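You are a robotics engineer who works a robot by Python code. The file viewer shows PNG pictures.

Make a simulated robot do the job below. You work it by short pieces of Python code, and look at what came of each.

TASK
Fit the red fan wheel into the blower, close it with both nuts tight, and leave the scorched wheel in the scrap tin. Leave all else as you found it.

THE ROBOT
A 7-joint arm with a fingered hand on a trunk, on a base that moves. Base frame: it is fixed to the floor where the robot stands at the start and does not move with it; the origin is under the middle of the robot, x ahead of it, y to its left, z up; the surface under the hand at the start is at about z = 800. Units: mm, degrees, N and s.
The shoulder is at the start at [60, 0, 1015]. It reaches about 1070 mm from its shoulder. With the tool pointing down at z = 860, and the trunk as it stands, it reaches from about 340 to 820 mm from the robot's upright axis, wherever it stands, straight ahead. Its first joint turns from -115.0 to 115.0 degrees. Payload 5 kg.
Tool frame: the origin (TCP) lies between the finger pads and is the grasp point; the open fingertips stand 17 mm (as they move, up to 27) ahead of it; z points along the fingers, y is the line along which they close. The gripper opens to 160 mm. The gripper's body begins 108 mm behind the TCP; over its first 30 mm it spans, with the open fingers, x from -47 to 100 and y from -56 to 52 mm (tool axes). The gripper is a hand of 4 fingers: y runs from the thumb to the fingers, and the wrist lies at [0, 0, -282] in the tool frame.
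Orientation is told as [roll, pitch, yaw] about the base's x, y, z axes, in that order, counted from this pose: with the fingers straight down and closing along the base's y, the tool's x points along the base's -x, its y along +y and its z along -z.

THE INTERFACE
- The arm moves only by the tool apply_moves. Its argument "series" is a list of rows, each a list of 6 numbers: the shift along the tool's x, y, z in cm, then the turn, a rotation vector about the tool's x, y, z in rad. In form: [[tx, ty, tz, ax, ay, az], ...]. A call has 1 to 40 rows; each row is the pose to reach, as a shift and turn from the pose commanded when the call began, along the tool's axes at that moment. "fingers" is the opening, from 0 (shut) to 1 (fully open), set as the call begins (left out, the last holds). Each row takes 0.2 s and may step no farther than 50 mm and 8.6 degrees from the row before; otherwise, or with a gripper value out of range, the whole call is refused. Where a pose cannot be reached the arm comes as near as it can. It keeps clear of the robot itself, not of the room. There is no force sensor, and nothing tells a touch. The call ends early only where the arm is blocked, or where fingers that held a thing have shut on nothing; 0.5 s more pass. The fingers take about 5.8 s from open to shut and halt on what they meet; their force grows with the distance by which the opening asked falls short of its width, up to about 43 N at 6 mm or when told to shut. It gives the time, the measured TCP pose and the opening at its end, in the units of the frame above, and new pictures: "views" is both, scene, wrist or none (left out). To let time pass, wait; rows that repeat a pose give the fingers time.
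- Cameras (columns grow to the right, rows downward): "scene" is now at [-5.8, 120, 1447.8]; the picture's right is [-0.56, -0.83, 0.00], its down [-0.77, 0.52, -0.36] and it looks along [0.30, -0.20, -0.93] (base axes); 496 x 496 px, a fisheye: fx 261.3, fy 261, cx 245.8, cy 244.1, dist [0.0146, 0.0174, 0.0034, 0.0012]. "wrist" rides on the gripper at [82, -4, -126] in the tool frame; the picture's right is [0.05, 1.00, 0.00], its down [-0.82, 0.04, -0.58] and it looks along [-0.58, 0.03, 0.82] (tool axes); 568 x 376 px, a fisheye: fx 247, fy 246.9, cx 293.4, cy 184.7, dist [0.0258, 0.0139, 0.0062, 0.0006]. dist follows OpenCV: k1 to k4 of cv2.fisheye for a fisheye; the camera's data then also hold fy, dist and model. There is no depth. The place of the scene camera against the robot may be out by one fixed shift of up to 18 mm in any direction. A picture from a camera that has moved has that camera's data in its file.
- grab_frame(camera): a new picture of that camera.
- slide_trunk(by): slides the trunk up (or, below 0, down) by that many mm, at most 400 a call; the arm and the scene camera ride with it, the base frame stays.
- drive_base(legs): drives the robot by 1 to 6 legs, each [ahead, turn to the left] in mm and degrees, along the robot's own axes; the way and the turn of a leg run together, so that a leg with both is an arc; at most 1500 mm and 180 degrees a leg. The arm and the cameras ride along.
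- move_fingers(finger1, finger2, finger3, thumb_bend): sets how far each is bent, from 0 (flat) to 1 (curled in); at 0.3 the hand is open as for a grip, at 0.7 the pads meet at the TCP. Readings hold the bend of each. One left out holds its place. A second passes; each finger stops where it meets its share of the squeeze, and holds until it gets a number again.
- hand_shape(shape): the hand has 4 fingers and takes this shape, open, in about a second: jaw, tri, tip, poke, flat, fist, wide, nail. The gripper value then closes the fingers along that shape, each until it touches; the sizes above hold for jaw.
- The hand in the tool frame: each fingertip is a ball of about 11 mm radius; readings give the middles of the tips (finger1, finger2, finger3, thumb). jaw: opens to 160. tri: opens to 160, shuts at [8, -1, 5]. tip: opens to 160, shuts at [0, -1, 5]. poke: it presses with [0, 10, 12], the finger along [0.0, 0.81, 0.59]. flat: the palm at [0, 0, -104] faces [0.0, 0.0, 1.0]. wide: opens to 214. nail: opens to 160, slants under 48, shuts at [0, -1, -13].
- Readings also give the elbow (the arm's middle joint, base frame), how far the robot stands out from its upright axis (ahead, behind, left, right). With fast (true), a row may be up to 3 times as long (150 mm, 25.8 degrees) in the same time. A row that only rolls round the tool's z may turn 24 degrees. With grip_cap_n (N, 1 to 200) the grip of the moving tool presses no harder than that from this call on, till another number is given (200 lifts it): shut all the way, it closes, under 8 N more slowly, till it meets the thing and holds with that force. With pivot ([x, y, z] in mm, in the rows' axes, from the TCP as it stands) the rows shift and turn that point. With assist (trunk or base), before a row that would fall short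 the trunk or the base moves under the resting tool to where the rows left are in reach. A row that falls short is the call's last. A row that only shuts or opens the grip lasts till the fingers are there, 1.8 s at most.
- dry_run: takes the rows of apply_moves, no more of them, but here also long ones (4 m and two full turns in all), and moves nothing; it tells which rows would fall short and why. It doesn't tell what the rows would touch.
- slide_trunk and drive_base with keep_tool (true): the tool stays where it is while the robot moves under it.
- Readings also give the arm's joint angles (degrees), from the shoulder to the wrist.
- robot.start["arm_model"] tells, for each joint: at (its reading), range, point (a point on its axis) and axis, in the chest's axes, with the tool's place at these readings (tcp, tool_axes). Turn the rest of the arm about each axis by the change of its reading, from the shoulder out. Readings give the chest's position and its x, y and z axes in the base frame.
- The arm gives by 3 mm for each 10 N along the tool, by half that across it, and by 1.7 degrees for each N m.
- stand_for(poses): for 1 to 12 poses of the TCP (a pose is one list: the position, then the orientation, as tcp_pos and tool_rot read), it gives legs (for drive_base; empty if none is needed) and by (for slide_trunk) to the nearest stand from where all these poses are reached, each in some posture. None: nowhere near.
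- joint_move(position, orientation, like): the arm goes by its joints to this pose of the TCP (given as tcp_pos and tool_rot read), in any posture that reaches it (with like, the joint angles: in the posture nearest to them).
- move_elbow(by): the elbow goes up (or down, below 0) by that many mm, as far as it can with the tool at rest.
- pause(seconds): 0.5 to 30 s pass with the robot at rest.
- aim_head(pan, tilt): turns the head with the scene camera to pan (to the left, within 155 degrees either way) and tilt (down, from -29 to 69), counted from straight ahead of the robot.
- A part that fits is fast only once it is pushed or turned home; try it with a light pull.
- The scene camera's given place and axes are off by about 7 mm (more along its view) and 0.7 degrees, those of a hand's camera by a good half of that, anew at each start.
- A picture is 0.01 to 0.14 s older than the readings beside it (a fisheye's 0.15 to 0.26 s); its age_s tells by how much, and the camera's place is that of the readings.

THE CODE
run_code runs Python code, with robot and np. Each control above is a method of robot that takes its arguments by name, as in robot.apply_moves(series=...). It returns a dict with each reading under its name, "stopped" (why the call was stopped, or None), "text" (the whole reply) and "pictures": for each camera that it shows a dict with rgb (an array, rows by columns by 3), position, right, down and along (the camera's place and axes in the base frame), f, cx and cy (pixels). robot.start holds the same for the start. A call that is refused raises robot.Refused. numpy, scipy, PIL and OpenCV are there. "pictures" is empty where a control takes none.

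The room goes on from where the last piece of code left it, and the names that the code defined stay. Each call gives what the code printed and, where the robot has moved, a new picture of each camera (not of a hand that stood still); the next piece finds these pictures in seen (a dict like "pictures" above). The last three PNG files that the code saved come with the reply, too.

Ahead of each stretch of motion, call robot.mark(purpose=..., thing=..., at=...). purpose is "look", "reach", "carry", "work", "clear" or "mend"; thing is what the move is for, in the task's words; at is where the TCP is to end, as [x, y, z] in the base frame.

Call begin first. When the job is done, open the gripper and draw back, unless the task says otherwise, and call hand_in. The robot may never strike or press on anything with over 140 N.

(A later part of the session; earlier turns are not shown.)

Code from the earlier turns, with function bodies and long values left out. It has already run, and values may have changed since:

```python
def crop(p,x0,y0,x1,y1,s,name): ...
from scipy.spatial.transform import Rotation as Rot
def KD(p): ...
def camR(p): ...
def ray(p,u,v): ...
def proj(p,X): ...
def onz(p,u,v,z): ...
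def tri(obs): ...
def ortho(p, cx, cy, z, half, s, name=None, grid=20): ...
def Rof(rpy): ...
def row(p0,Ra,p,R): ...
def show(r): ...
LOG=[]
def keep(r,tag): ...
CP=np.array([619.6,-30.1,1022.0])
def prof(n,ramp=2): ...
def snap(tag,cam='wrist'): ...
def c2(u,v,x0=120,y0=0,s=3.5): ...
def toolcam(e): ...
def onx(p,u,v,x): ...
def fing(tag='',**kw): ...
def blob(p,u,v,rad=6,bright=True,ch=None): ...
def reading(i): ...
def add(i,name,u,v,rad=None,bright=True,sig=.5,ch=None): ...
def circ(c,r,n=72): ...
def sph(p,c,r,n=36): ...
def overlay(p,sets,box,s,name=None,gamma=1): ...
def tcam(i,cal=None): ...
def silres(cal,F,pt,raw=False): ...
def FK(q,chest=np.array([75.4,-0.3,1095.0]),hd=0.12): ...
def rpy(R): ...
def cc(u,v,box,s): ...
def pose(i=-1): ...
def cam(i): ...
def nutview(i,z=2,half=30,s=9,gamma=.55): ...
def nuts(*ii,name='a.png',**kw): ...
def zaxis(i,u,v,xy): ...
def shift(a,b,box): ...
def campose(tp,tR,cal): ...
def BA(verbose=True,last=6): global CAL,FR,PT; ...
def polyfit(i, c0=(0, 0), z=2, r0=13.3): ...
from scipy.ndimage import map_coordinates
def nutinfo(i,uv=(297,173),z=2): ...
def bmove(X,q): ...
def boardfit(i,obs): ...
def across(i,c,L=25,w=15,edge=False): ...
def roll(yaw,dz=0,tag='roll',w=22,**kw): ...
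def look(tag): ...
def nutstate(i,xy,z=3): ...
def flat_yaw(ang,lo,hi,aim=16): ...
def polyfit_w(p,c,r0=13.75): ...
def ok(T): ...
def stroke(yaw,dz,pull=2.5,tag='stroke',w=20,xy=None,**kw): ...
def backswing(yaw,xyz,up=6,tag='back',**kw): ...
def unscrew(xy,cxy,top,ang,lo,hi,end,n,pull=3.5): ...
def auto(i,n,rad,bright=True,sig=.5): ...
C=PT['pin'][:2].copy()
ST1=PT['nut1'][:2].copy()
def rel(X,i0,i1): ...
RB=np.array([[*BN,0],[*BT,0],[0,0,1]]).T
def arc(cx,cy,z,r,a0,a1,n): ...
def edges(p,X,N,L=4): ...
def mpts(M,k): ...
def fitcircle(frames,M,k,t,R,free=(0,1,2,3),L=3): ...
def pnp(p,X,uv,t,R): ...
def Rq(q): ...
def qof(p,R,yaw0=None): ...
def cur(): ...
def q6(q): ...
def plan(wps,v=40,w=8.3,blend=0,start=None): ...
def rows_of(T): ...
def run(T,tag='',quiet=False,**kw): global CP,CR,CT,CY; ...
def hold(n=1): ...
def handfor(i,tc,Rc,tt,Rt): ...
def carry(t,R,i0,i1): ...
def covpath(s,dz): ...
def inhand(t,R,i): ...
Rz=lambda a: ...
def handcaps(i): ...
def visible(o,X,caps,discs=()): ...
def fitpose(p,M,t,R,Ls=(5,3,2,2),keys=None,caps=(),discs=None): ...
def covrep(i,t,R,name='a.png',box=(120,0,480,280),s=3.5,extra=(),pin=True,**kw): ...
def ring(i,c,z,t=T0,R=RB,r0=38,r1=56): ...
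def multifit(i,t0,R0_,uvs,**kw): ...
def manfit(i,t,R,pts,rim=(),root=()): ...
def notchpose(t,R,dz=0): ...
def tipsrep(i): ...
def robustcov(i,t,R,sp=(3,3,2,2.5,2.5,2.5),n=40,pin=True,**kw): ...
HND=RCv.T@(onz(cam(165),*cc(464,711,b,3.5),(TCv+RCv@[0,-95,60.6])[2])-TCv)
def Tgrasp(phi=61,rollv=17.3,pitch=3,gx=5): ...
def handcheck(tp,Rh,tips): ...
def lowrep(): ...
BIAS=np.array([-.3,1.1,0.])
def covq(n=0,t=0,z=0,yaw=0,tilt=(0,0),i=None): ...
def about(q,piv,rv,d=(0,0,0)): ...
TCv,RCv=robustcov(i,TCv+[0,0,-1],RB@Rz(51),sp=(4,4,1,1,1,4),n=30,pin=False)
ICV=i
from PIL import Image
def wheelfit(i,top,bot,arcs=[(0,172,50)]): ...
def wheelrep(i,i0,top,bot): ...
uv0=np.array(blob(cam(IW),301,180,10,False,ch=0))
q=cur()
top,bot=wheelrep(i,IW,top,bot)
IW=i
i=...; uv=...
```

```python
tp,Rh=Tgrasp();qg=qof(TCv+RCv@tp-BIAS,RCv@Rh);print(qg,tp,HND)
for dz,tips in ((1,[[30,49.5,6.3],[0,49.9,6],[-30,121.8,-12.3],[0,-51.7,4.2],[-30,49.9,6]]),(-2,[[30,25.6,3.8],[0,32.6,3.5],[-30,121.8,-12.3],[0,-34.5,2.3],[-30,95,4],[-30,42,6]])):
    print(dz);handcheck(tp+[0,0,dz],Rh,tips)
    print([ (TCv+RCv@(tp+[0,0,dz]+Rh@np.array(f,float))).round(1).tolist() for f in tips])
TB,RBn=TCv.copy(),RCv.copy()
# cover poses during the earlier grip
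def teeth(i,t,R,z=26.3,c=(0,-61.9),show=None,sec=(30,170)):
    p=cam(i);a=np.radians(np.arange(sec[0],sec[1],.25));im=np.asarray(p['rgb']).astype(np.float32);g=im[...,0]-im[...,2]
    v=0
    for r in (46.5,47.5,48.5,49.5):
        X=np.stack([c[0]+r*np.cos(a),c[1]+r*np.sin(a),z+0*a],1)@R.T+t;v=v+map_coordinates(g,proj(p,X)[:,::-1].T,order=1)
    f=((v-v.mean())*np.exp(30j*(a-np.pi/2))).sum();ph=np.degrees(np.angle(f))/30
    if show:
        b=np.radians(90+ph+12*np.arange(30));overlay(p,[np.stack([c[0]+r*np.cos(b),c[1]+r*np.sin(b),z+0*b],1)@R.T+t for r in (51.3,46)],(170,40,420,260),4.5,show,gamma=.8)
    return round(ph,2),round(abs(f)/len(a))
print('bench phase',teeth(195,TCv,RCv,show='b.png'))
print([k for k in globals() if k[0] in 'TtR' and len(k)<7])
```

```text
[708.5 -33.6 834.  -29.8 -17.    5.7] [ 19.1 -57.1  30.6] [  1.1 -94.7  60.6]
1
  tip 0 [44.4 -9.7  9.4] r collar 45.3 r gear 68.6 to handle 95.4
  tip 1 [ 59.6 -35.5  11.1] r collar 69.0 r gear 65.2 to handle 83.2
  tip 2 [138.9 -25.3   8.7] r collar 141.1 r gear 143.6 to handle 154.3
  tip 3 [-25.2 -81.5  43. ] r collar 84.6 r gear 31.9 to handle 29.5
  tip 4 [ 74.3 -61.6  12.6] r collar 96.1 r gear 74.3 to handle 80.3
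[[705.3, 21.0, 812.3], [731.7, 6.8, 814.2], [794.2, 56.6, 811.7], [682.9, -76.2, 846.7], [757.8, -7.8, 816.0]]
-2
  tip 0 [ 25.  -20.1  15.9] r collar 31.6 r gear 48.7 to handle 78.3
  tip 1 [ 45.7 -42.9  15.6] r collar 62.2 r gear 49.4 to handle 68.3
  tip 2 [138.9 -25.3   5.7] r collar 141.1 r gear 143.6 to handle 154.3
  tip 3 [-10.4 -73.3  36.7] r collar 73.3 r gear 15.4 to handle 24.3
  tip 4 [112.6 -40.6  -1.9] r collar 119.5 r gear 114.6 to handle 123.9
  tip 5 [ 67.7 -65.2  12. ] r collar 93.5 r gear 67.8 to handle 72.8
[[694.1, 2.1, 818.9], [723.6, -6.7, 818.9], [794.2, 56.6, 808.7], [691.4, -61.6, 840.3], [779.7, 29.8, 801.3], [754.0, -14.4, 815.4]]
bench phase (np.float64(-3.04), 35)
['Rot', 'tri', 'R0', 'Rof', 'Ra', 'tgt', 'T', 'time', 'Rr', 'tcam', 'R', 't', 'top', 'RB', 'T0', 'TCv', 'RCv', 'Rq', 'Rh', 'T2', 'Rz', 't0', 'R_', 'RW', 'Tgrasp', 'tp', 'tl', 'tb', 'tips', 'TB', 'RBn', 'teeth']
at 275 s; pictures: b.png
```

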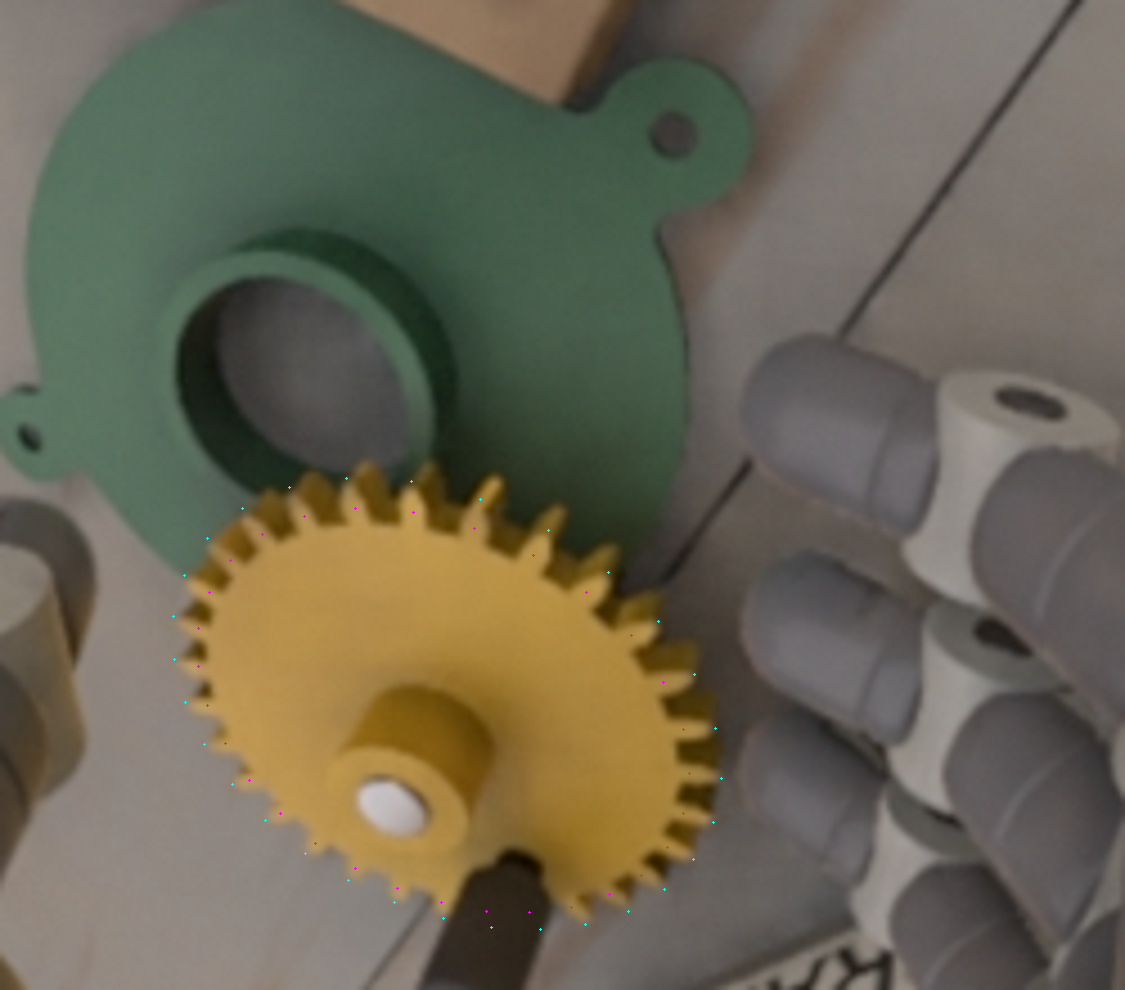

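```python
p_,R_=pose(182);t_=p_+R_@(Rh.T@(-tp));Rc_=R_@Rh.T
t_,Rc_=manfit(182,t_,Rc_,{'ear1':(251,8),'ear2':(469,119),'cin':(339,69),'head':(274,182)})
t_,Rc_=robustcov(182,t_,Rc_,sp=(1,1,1,1,1,1),n=8,pin=False)
tpE=Rc_.T@(p_-t_);RhE=Rc_.T@R_
print('hand in cover frame',tpE,RhE.round(3).tolist())
print('phi',np.degrees(np.arctan2(RhE[0,1],RhE[1,1])),'roll',np.degrees(np.arcsin(-RhE[2,1])),'pitch',np.degrees(np.arcsin(-RhE[2,0])))
handcheck(tpE,RhE,reading(182)['fingertips'])
print('phase in 182',teeth(182,t_,Rc_,show='b.png'))
for j in (195,209,218,230):
    h=TCv+RCv@np.array(HND);print(j,proj(cam(j),h[None]))
print('handle',RCv.T@(onz(cam(195),274,261,TCv[2]+60.6)-TCv))
```

```text
[ 0.3 -0.7  0.1 -1.1  0.2  1.6 -0.6 -0. ]
score 77.5 of 118
182 cover centre [640.2  -4.  818.1] d(n,t,z) [  61.4 -191.2  -49.2] rot about n,t,z [-2.6 -3.6 27.2] (0.11, 91)
   ear1 d(n,t,z) [  64.  -225.6  -53.5]
   ear2 d(n,t,z) [  47.6 -159.6  -46.4]
   head d(n,t,z) [  86.7 -183.   -45.7]
hand in cover frame [  6.2 -64.8  27.6] [[-0.306, 0.848, -0.432], [0.952, 0.274, -0.138], [0.001, -0.453, -0.891]]
phi 72.11760884860034 roll 26.96765784870581 pitch -0.0724010351445077
  tip 0 [ 22.7 -27.2   9.8] r collar 34.9 r gear 41.5 to handle 70.9
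  tip 1 [ 37.  -55.2   8.9] r collar 65.9 r gear 37.6 to handle 53.3
  tip 2 [ 48.1 -82.5   1. ] r collar 94.9 r gear 52.3 to handle 48.5
  tip 3 [-19.8 -73.2  39.1] r collar 75.1 r gear 22.8 to handle 30.0
phase in 182 (np.float64(0.46), 86)
195 [[270.7 264.4]]
209 [[92.7 58.6]]
218 [[545.6  79.2]]
230 [[384.  299.5]]
handle [  5.4 -91.8  59.7]
at 275 s; pictures: a.png, b.png
```

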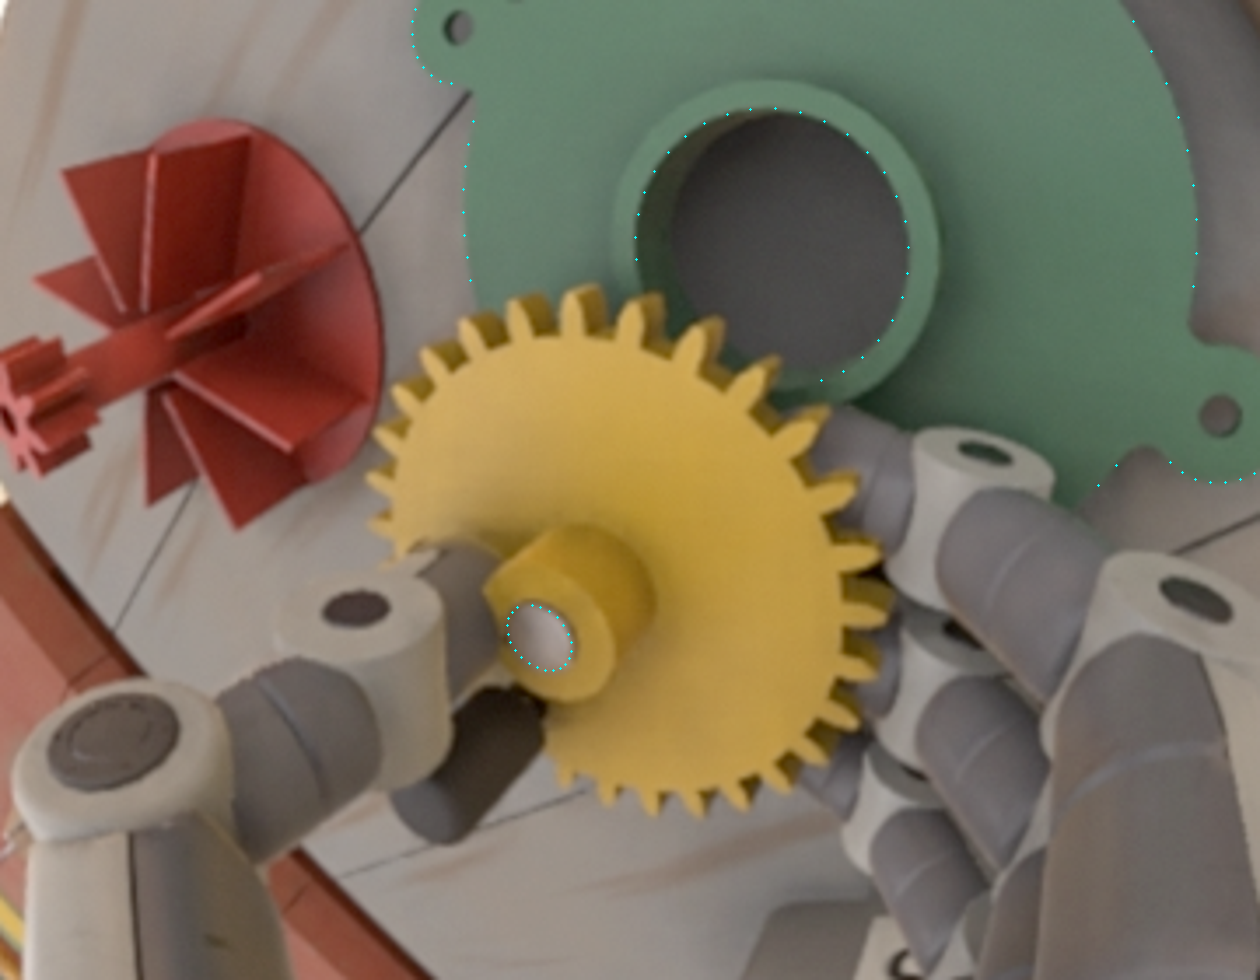

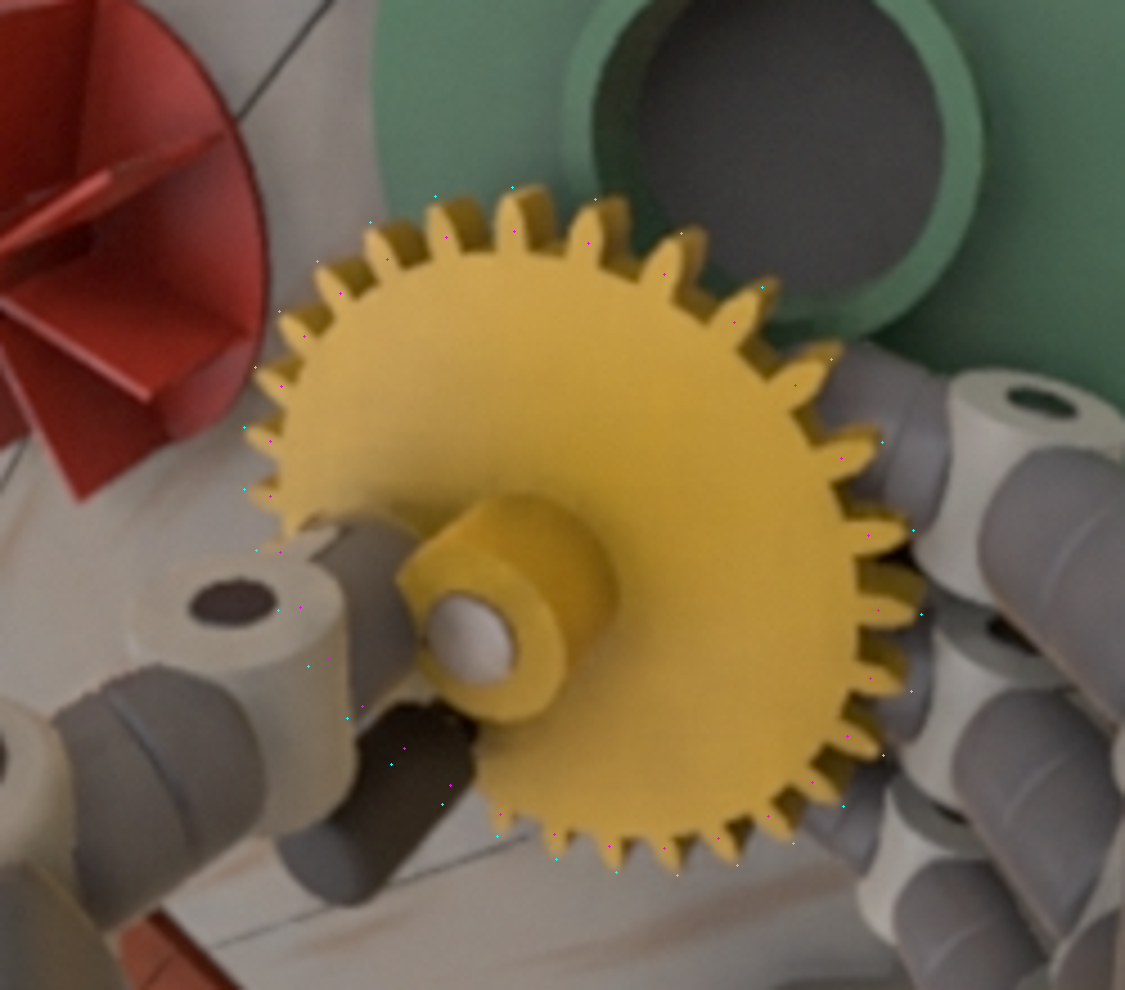

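```python
HND=np.array([5.4,-93.5,60.6])
robot.mark(purpose='work',thing='red fan wheel',at=[647.2,197,895])
q=cur();q[1]-=.6;q[2]=893.3;run(ok(plan([q],v=2)),'press home')
robot.mark(purpose='clear',thing='red fan wheel',at=[660,160,935])
r=run(hold(1),'open',fingers=0.28);f=np.array(r['fingertips']);assert f[1,1]-f[3,1]>58
run(ok(plan([[647.5,195.4,928,-108.8,-1.6,-3],[662,150,938,-92,-5,0]],v=22,blend=15)),'off wheel')
keep(robot.hand_shape(shape='jaw'),'jaw');snap('wheel in');IP=len(LOG)-1
tp,Rh=Tgrasp(phi=70);qg=qof(TCv+RCv@tp-BIAS,RCv@Rh);print(qg)
robot.mark(purpose='reach',thing='blower cover',at=[float(x) for x in qg[:3].round(1)])
run(ok(plan([qg+[0,0,75,0,0,0],qg+[0,0,36,0,0,0]],v=18,w=6,blend=25)),'above T',fingers=0.49,grip_cap_n=32)
i=look('above T2');print(reading(i)['fingertips'])
TCv,RCv=robustcov(i,TCv,RCv,sp=(1,1,1,1,1,1),n=8,pin=False);ICV=i;tipsrep(i)
im=ortho(cam(IP),C[0],C[1],899.3,25,16,None,grid=10);Image.fromarray(im).save('b.png')
```

```text
231 press home cmd [ 647.3  195.4  893.3 -108.8   -1.6   -4.3] | None [645.6, 196.3, 898.2] [4.8, 0.1, -108.6] w 18.2 [[30.0, 10.7, 3.1], [0.4, 24.7, 7.3], [-30.6, 93.9, 4.7], [0.5, -21.1, 3.7]] j7 46.0
232 open cmd [ 647.3  195.4  893.3 -108.8   -1.6   -4.3] | None [646.2, 197.0, 894.7] [4.8, 0.0, -108.6] w 45.0 [[30.3, 32.2, 6.3], [-0.5, 33.5, 6.9], [-29.9, 124.5, -13.9], [0.1, -35.7, 3.6]] j7 46.1
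233 off wheel cmd [662. 150. 938. -92.  -5.   0.] | None [661.4, 151.1, 938.8] [0.1, -4.9, -91.9] w 45.0 [[30.3, 32.2, 6.3], [-0.5, 33.5, 6.9], [-29.9, 124.5, -13.9], [0.1, -35.7, 3.6]] j7 18.2
235 wheel in
[710.5 -35.9 834.1 -38.8 -15.9   8.3]
236 above T cmd [710.5 -35.9 870.1 -38.8 -15.9   8.3] | None [710.7, -35.0, 870.8] [-17.6, -3.2, -38.3] w 78.0 [[29.6, 48.5, 6.3], [0.0, 50.3, 5.8], [-29.7, 49.4, 6.3], [0.4, -51.8, 4.6]] j7 -47.2
238 above T2
 pose [710.5 -34.9 869.7] [-17.51, -3.3, -38.4] -cmd [ 0.   1.1 -0.3]
[[29.6, 48.5, 6.3], [0.0, 50.3, 5.8], [-29.7, 49.4, 6.3], [0.4, -51.8, 4.6]]
score 74.8 of 120
238 cover centre [662.8   5.1 803.7] d(n,t,z) [  79.4 -174.8  -63.6] rot about n,t,z [-0.7 -0.4 52. ] (0.17, 92)
   ear1 d(n,t,z) [  97.6 -236.4  -63.7]
   ear2 d(n,t,z) [  41.8 -122.8  -63.8]
   head d(n,t,z) [ 128.  -150.6  -62.7]
  tip 0 cover frame [ 51.8 -17.7  43.5] r collar 54.5 r gear 68.1
  tip 1 cover frame [ 63.7 -44.8  44.8] r collar 77.5 r gear 65.9
  tip 2 cover frame [ 73.  -73.   45.9] r collar 102.7 r gear 73.8
  tip 3 cover frame [-28.2 -76.6  76.1] r collar 80.9 r gear 31.7
at 284 s; pictures: scene, wrist, a.png, b.png
```

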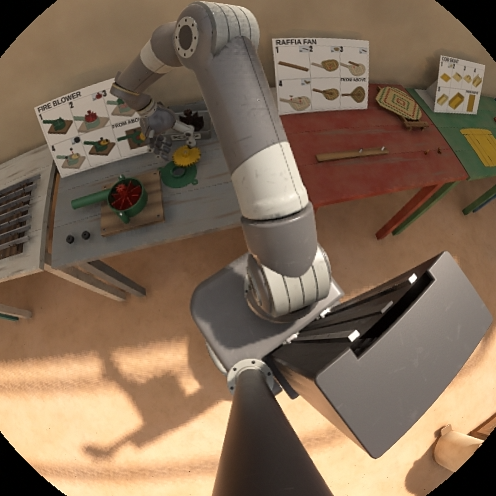

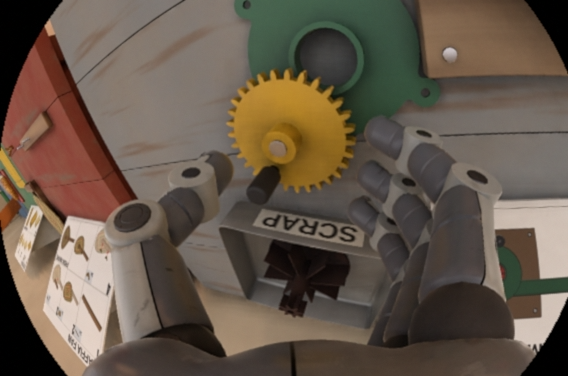

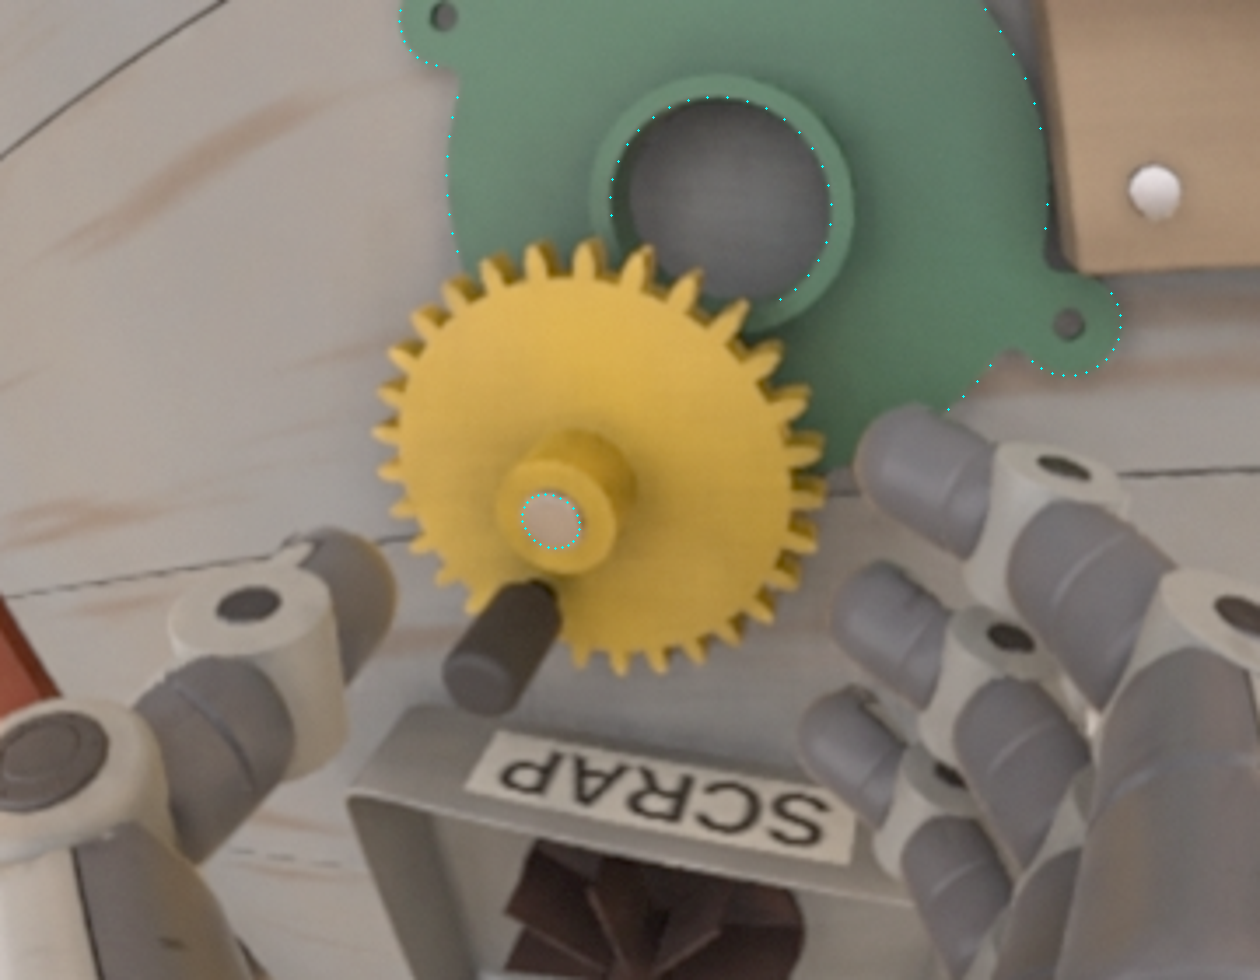

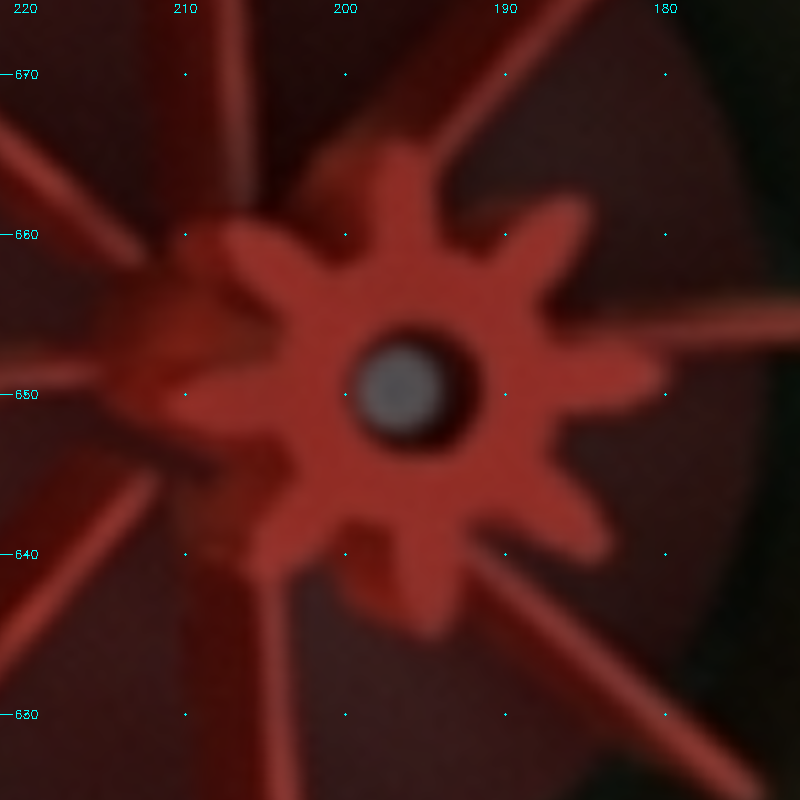

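```python
def Tpose(g,phi=70,dz=0,pitch=3):
    rollv=np.interp(g,[.26,.365,.49],[23.5,19.1,17.3]);yt=min(41.9,12.7+80*g+.8)
    tp,Rh=Tgrasp(phi=phi,rollv=rollv,pitch=pitch);tp=tp+Rh@[0,yt-41.9,0]+[0,0,dz+np.interp(g,[.365,.49],[0,2.3])]
    return tp,Rh
TB=(TB+TCv)/2;TB[2]=803.2;RBn=RB@Rz(51.9)
def Tq(g,t,R,**k):
    tp,Rh=Tpose(g,**k);return qof(t+R@tp-BIAS,R@Rh)
for g in (.49,.42,.365,.3,.26):
    print(g,Tq(g,TB,RBn));tp,Rh=Tpose(g);y=10.7+80*g;handcheck(tp,Rh,[[30,y,6],[0,y,6],[-30,y,6],[0,-y-2,4]])
qa=Tq(.49,TB,RBn,dz=-.5)
robot.mark(purpose='reach',thing='blower cover',at=[float(x) for x in qa[:3].round(1)])
run(ok(plan([qa],v=10)),'at T')
Tc=np.array([Tq(g,TB,RBn,dz=-.8) for g in np.linspace(.49,.26,8)[1:]])
run(ok(Tc),'grip T',fingers=0.26,grip_cap_n=32)
i=look('T gripped 2');print(reading(i)['fingertips'],reading(i)['bend'])
TCv,RCv=robustcov(i,TCv,RCv,n=25,pin=False);ICV=i;tipsrep(i)
```

```text
0.49 [711.  -36.6 836.1 -38.6 -15.4   8.4]
  tip 0 [ 52.5 -17.1  10.8] r collar 55.0 r gear 69.0 to handle 89.8
  tip 1 [ 63.  -45.1  12.4] r collar 77.1 r gear 65.2 to handle 75.2
  tip 2 [ 73.4 -73.2  13.9] r collar 103.2 r gear 74.3 to handle 71.0
  tip 3 [-28.1 -77.3  44.5] r collar 81.6 r gear 32.1 to handle 37.2
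0.42 [710.9 -36.8 834.1 -38.6 -16.2   9.1]
  tip 0 [ 47.  -19.1   9.8] r collar 50.5 r gear 63.6 to handle 85.3
  tip 1 [ 57.5 -47.1  11.3] r collar 73.9 r gear 59.4 to handle 69.7
  tip 2 [ 68.  -75.2  12.9] r collar 100.9 r gear 69.3 to handle 65.2
  tip 3 [-23.  -75.5  41.7] r collar 78.3 r gear 26.8 to handle 33.6
0.365 [710.8 -36.9 832.5 -38.6 -16.8   9.6]
  tip 0 [ 42.7 -20.6   9.1] r collar 47.1 r gear 59.4 to handle 81.9
  tip 1 [ 53.2 -48.7  10.6] r collar 71.6 r gear 54.8 to handle 65.5
  tip 2 [ 63.7 -76.8  12.2] r collar 99.2 r gear 65.4 to handle 60.6
  tip 3 [-19.1 -74.1  39.3] r collar 75.9 r gear 22.7 to handle 31.2
0.3 [708.  -40.4 832.2 -38.6 -18.9  11.3]
  tip 0 [ 33.  -24.2   9. ] r collar 40.5 r gear 50.1 to handle 74.6
  tip 1 [ 43.5 -52.2  10.6] r collar 67.4 r gear 44.5 to handle 56.2
  tip 2 [ 54.  -80.3  12.1] r collar 96.2 r gear 57.1 to handle 50.4
  tip 3 [-18.4 -73.9  39. ] r collar 75.5 r gear 21.9 to handle 30.8
0.26 [706.  -43.  832.5 -38.6 -20.2  12.3]
  tip 0 [ 26.6 -26.5   9.7] r collar 37.1 r gear 44.3 to handle 70.3
  tip 1 [ 37.2 -54.5  11.2] r collar 65.4 r gear 37.9 to handle 50.3
  tip 2 [ 47.7 -82.6  12.7] r collar 94.7 r gear 52.0 to handle 43.7
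  tip 3 [-18.4 -73.9  38.9] r collar 75.5 r gear 21.9 to handle 30.8
239 at T cmd [711.  -36.6 835.6 -38.6 -15.4   8.4] | None [711.0, -36.1, 836.4] [-17.5, -2.7, -37.8] w 77.6 [[29.6, 48.5, 6.3], [0.0, 50.3, 5.8], [-29.7, 49.4, 6.3], [0.4, -51.8, 4.6]] j7 -45.7
240 grip T cmd [706.  -43.  831.7 -38.6 -20.2  12.3] | None [707.3, -41.6, 831.5] [-23.4, -3.1, -38.6] w 47.9 [[30.0, 29.9, 4.2], [0.0, 34.9, 6.4], [-29.3, 29.8, 5.2], [-0.4, -34.6, 2.4]] j7 -46.2
242 T gripped 2
 pose [706.6 -42.1 830.8] [-23.39, -3.21, -38.77] -cmd [ 0.6  0.9 -0.8]
[[30.0, 29.9, 4.2], [0.0, 34.9, 6.4], [-29.3, 29.8, 5.2], [-0.4, -34.6, 2.4]] [0.61, 0.58, 0.61, 0.58]
score 65.1 of 119
242 cover centre [661.    5.7 803.8] d(n,t,z) [  77.5 -174.8  -63.5] rot about n,t,z [-0.2 -0.8 53.5] (0.19, 89)
   ear1 d(n,t,z) [  97.1 -237.8  -64.4]
   ear2 d(n,t,z) [  38.2 -121.9  -62.9]
   head d(n,t,z) [ 127.  -149.8  -63. ]
  tip 0 cover frame [ 27.7 -29.3   9.2] r collar 39.8 r gear 42.8
  tip 1 cover frame [ 40.6 -56.8   6.5] r collar 69.2 r gear 40.9
  tip 2 cover frame [ 45.8 -85.7  10.9] r collar 96.6 r gear 51.6
  tip 3 cover frame [-18.6 -75.2  38.1] r collar 76.8 r gear 22.9
at 288 s; pictures: scene, wrist, a.png
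```

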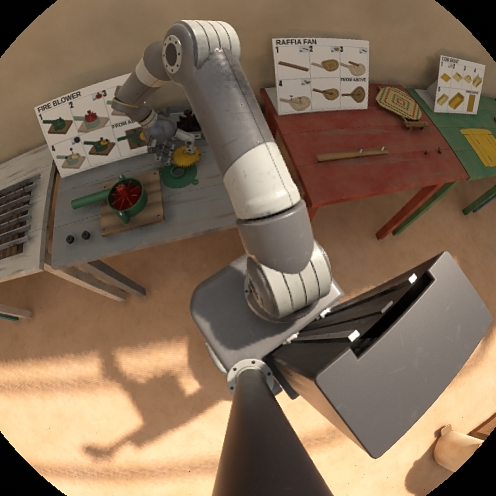

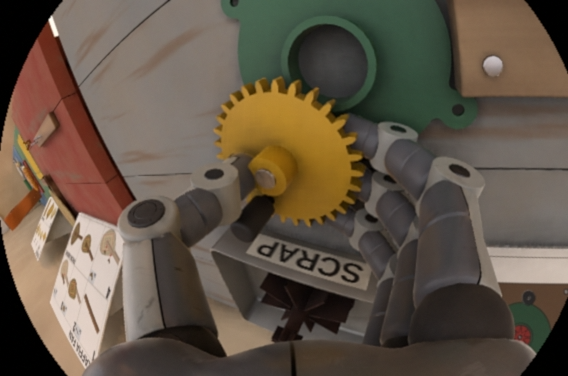

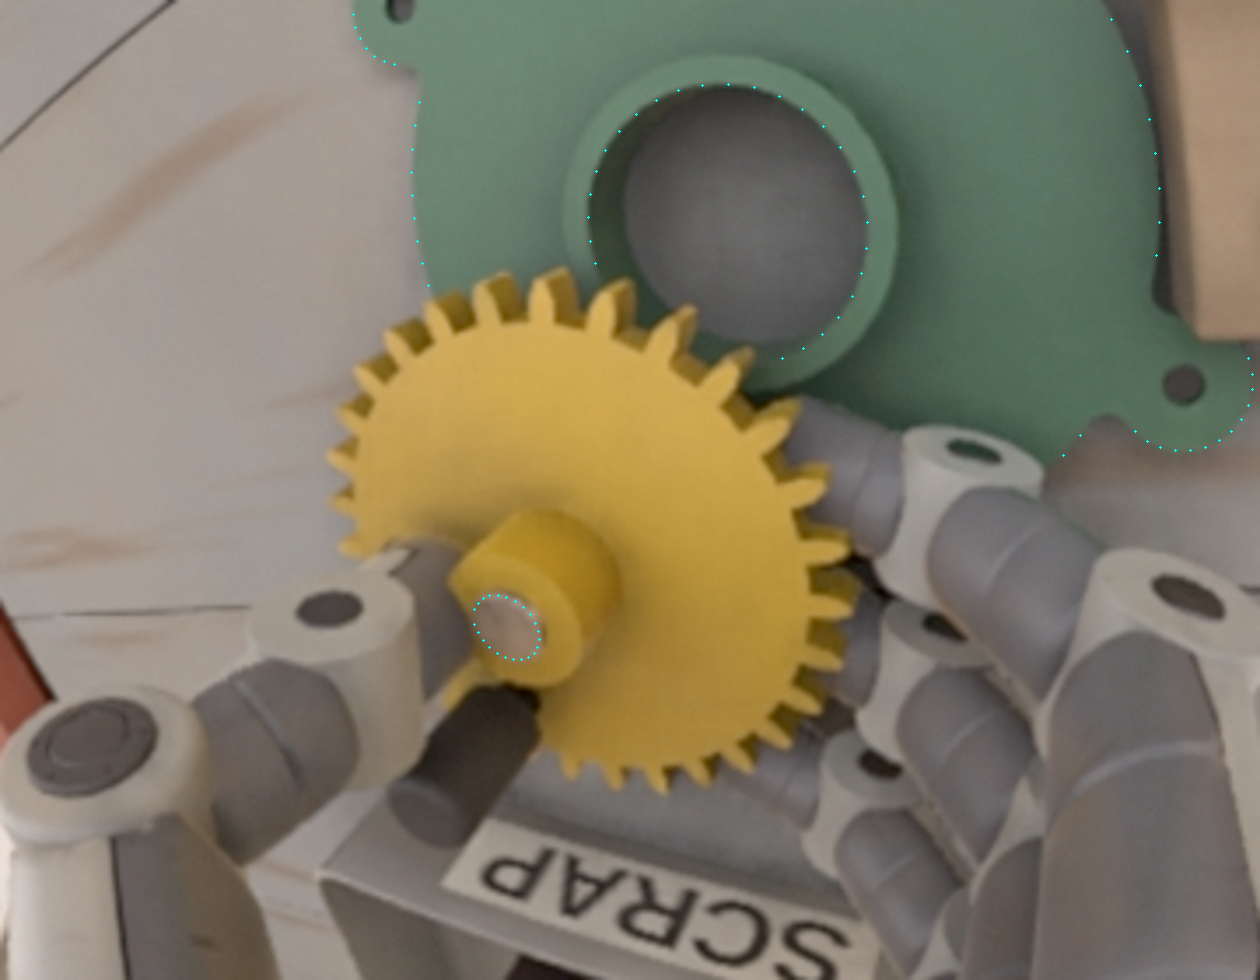

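```python
qe=covq(0,0,45);print(qe)
robot.mark(purpose='carry',thing='blower cover',at=[float(x) for x in covq(0,0,0)[:3].round(1)])
q=cur();run(ok(plan([q+[1,-2,8,0,0,0],q+[2,-4,32,0,0,0]],v=7)),'lift cover')
i=look('cover lifted');print(reading(i)['fingertips'],reading(i)['bend'])
TCv,RCv=robustcov(i,*carry(TCv,RCv,ICV,i),n=25,pin=False);ICV=i;tipsrep(i);print(teeth(i,TCv,RCv,show='b.png'))
```

```text
[638.8 130.1 938.7 -92.8  -1.5  23.8]
243 lift cover cmd [708.  -47.  863.7 -38.6 -20.2  12.3] | None [706.9, -45.1, 864.7] [-23.4, -3.0, -38.0] w 40.5 [[30.3, 30.2, 5.1], [-0.4, 31.1, 4.4], [-30.0, 26.8, 4.9], [-0.3, -31.6, 4.7]] j7 -50.1
245 cover lifted
 pose [708.2 -46.2 865.3] [-23.63, -2.92, -38.05] -cmd [0.2 0.8 1.6]
[[29.8, 29.9, 6.2], [0.4, 32.3, 6.3], [-30.5, 30.1, 6.3], [0.5, -34.2, 3.8]] [0.6, 0.59, 0.6, 0.59]
score 20.5 of 119
245 cover centre [664.4  -1.8 830.6] d(n,t,z) [  83.3 -180.6  -36.7] rot about n,t,z [-13.4  -9.6  59.4] (0.48, 41)
   ear1 d(n,t,z) [ 109.3 -249.4  -42. ]
   ear2 d(n,t,z) [  36.6 -124.5  -38.1]
   head d(n,t,z) [ 124.2 -143.9  -21.6]
  tip 0 cover frame [ 24.  -31.6   6.6] r collar 39.1 r gear 38.7
  tip 1 cover frame [ 32.5 -58.8  -0.8] r collar 66.6 r gear 32.6
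  tip 2 cover frame [ 37.2 -88.8  -6.8] r collar 95.7 r gear 46.0
  tip 3 cover frame [-25.6 -78.   25.5] r collar 81.4 r gear 30.2
(np.float64(5.12), 16)
at 290 s; pictures: scene, wrist, a.png, b.png
```

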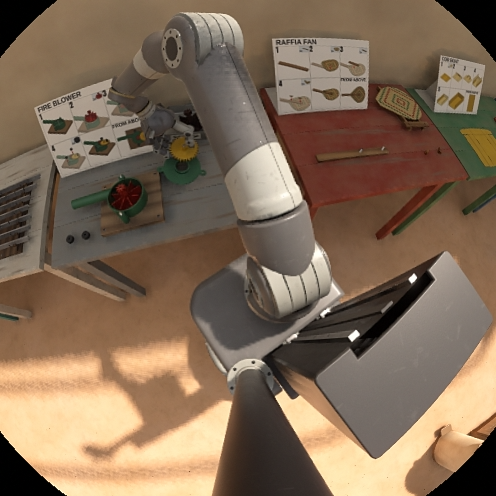

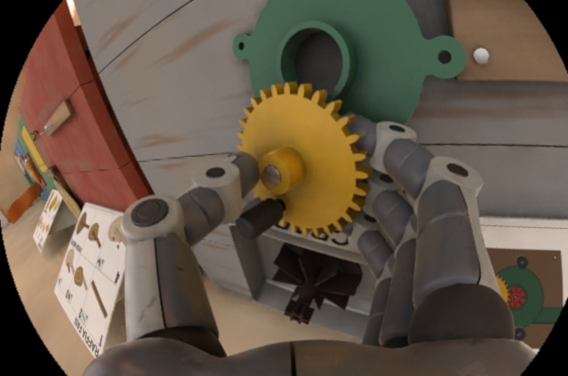

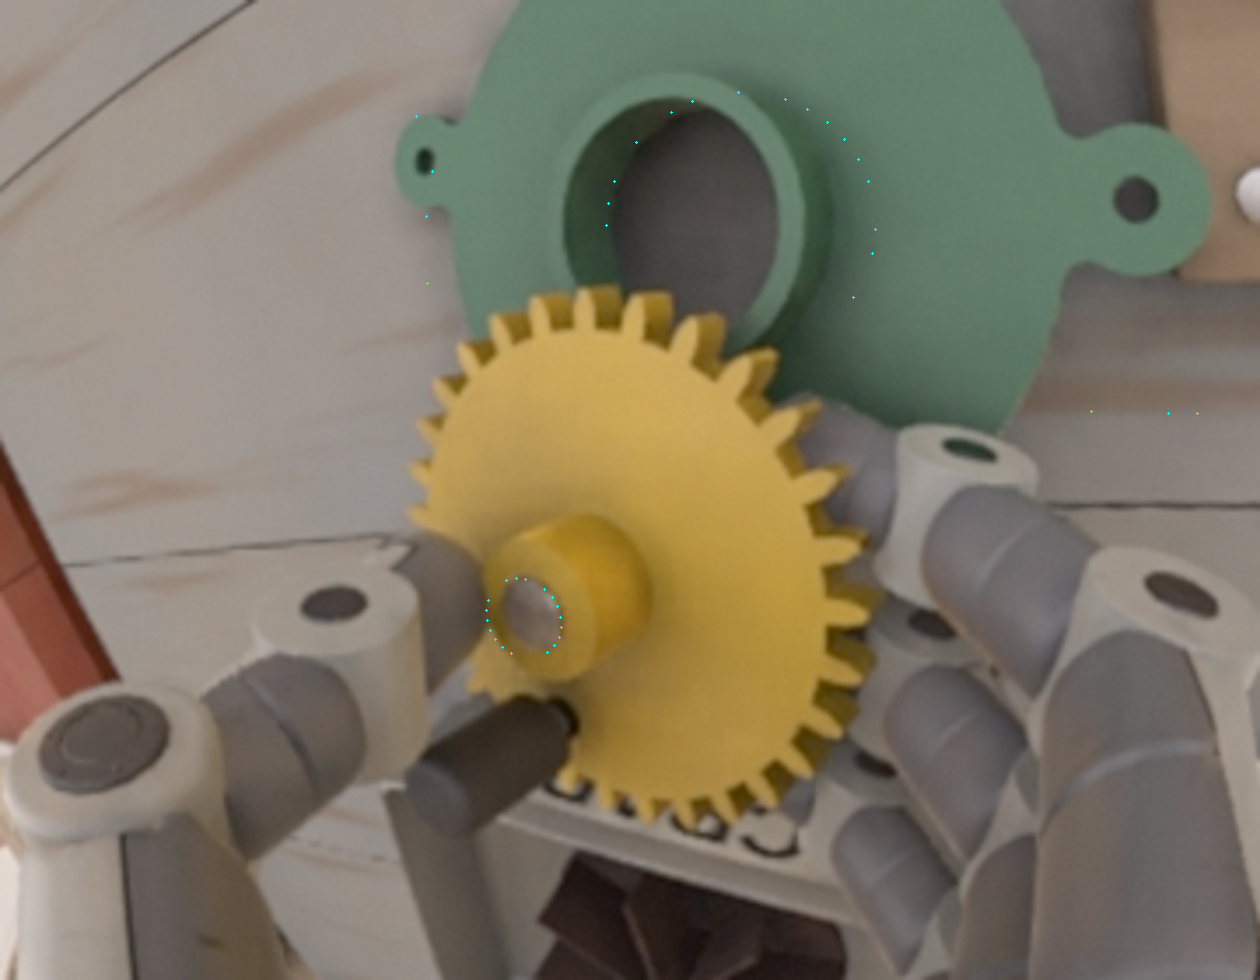

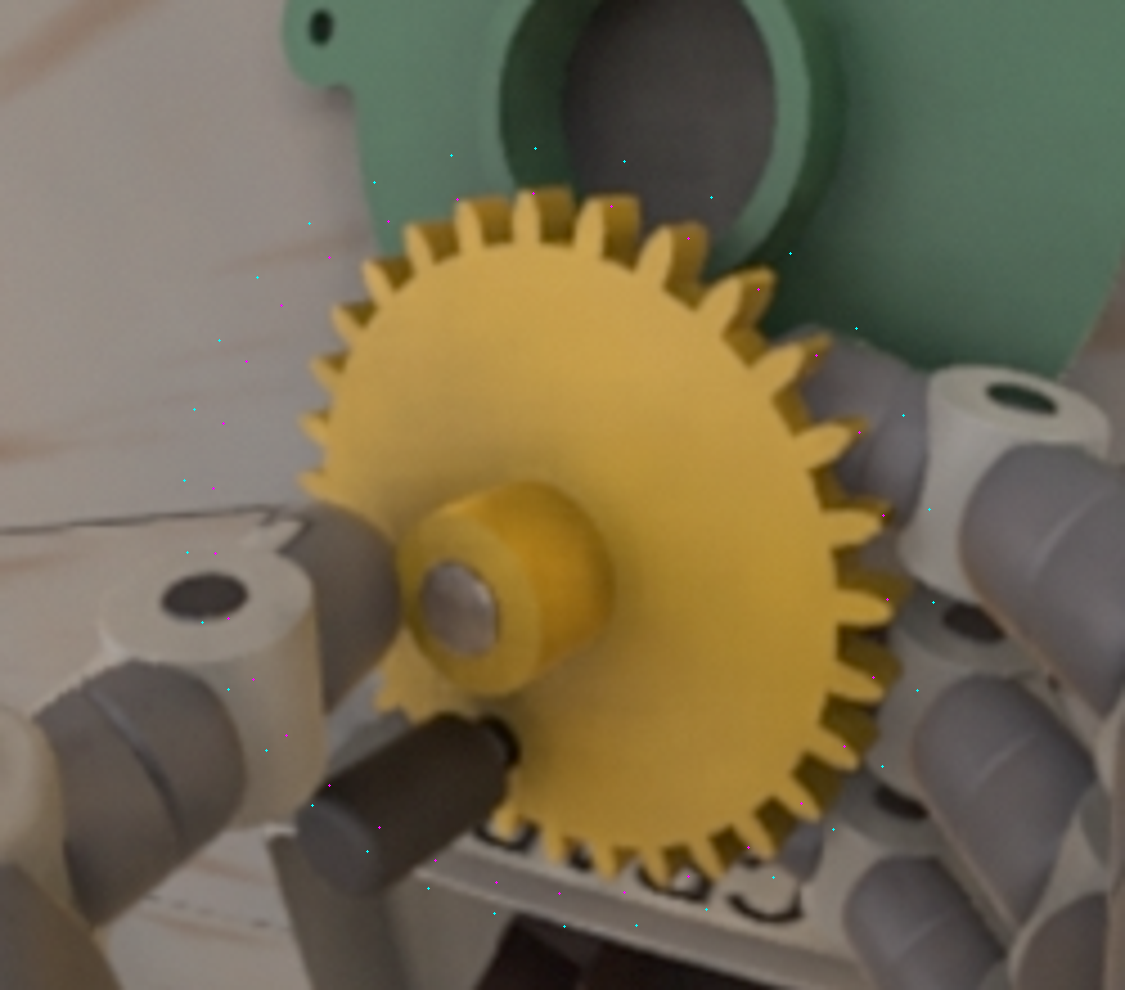

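```python
f=lambda x,y:(120+(x+.5)/3.5-.5,(y+.5)/3.5-.5)
t_,Rc_=manfit(245,TCv,RCv,{'ear1':f(425,160),'ear2':f(1136,199),'cin':f(671,221),'head':f(531,613)})
TCv,RCv=robustcov(245,t_,Rc_,sp=(1,1,1,1,1,1),n=8,pin=False);ICV=245;tipsrep(245)
rimb=(circ([0,-.5,-3.3],63.3,24)@RCv.T+TCv);print('rim bottom z',rimb[:,2].round(1))
print('ear low',(circ([-72.4,12.1,-3.3],10.9,12)@RCv.T+TCv)[:,2].min())
def hic(i,t,R):
    p_,R_=pose(i);a=R.T@(p_-t);B=R.T@R_
    print('hand in cover',a,'phi',round(np.degrees(np.arctan2(B[0,1],B[1,1])),1),'roll',round(np.degrees(np.arcsin(-B[2,1])),1),'pitch',round(np.degrees(np.arcsin(-B[2,0])),1))
hic(245,TCv,RCv)
# earlier good grip for comparison
for j,pts in ((168,{'ear2':(429,114),'cin':(341,64),'head':(277,148)}),(172,{'ear1':(236,0),'ear2':(462,126),'cin':(334,69),'head':(265,181)}),(176,{'ear1':(250,8),'ear2':(466,118),'cin':(338,69),'head':(272,180)})):
    p_,R_=pose(j);tp,Rh=Tgrasp();tp=tp+[0,0,32*(j==168)];t_=p_+R_@(Rh.T@(-tp));Rc_=R_@Rh.T
    if j!=168: t_,Rc_=manfit(j,t_,Rc_,pts)
    t_,Rc_=robustcov(j,t_,Rc_,sp=(1,1,1,1,1,1),n=8,pin=True,name=None);hic(j,t_,Rc_);handcheck(Rc_.T@(p_-t_),Rc_.T@R_,reading(j)['fingertips'])
```

```text
[-0.   0.3  0.5  0.2 -0.7 -0.   0.3 -0.5]
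score 70.1 of 117
245 cover centre [658.3 -10.8 825.1] d(n,t,z) [  80.7 -191.2  -42.2] rot about n,t,z [  1.6 -16.7  76. ] (0.15, 94)
   ear1 d(n,t,z) [ 126.  -269.2  -60.3]
   ear2 d(n,t,z) [  11.6 -132.2  -27.8]
   head d(n,t,z) [ 131.9 -152.6  -34.8]
  tip 0 cover frame [ 28.9 -36.5   9.6] r collar 46.0 r gear 38.5
  tip 1 cover frame [ 28.6 -65.7   5.7] r collar 71.0 r gear 28.9
  tip 2 cover frame [ 24.6 -96.4   4.6] r collar 98.8 r gear 42.3
  tip 3 cover frame [-22.9 -65.1  47.8] r collar 68.4 r gear 23.1
rim bottom z [836.2 833.4 829.7 825.6 821.1 816.8 812.8 809.4 806.9 805.4 805.  805.8
 807.7 810.6 814.2 818.4 822.8 827.2 831.2 834.6 837.1 838.6 838.9 838.1]
ear low 800.8950333362451
hand in cover [  6.6 -66.4  30.2] phi 90.8 roll 37.1 pitch -4.6
score 61.7 of 101
168 cover centre [644.6 189.7 867.6] d(n,t,z) [-2.4 -8.2  0.3] rot about n,t,z [ 0.3  0.2 14.8] (0.13, 77)
   ear1 d(n,t,z) [ -3.1 -27.    0.6]
   ear2 d(n,t,z) [-8.   9.8  0.1]
   head d(n,t,z) [13.7 -6.4 -0.1]
hand in cover [ 19.  -56.6  63.6] phi 61.5 roll 17.7 pitch 3.5
  tip 0 [44.1 -8.6 41.3] r collar 44.8 r gear 69.2 to handle 93.3
  tip 1 [ 59.7 -35.7  42.8] r collar 69.2 r gear 65.2 to handle 79.3
  tip 2 [138.5 -24.3  40.1] r collar 140.5 r gear 143.5 to handle 150.0
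  tip 3 [-25.  -81.3  75.4] r collar 84.4 r gear 31.7 to handle 32.8
[ 2.7 -2.7  0.1 -2.4 -2.6  2.7  0.2  1.9]
score 63.5 of 109
172 cover centre [646.4 194.7 874.4] d(n,t,z) [-2.4 -2.9  7.1] rot about n,t,z [ 5.  -5.4 23. ] (0.11, 78)
   ear1 d(n,t,z) [ -1.2 -31.9  -0. ]
   ear2 d(n,t,z) [-13.5  23.8  15.7]
   head d(n,t,z) [18.8 -2.3  2.6]
hand in cover [ 11.7 -62.7  26. ] phi 70.1 roll 25.3 pitch 3.9
  tip 0 [ 21.  -27.9   9.6] r collar 34.3 r gear 39.9 to handle 67.4
  tip 1 [ 38.  -53.3   9. ] r collar 64.9 r gear 39.0 to handle 51.8
  tip 2 [102.  -61.5 -15.9] r collar 118.8 r gear 102.0 to handle 101.8
  tip 3 [-18.4 -74.2  38.7] r collar 75.8 r gear 22.1 to handle 30.6
[ 0.7 -0.7 -0.1 -0.9 -0.1  1.  -0.3  0.5]
score 76.7 of 118
176 cover centre [650.2 194.8 883.6] d(n,t,z) [ 1.2 -1.5 16.3] rot about n,t,z [-2.4 -3.1 26.9] (0.1, 92)
   ear1 d(n,t,z) [  3.6 -35.6  12.5]
   ear2 d(n,t,z) [-12.5  29.8  18.8]
   head d(n,t,z) [26.5  6.4 19.5]
hand in cover [  7.6 -64.1  27.4] phi 72.2 roll 26.7 pitch 0.6
  tip 0 [ 21.7 -28.1   9.7] r collar 35.0 r gear 40.2 to handle 67.4
  tip 1 [ 36.6 -54.8   9.7] r collar 65.3 r gear 37.2 to handle 49.7
  tip 2 [ 56.7 -79.9  -7.5] r collar 97.4 r gear 59.5 to handle 53.0
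  tip 3 [-18.1 -72.4  38.7] r collar 74.0 r gear 20.9 to handle 31.6
at 290 s; pictures: a.png
```

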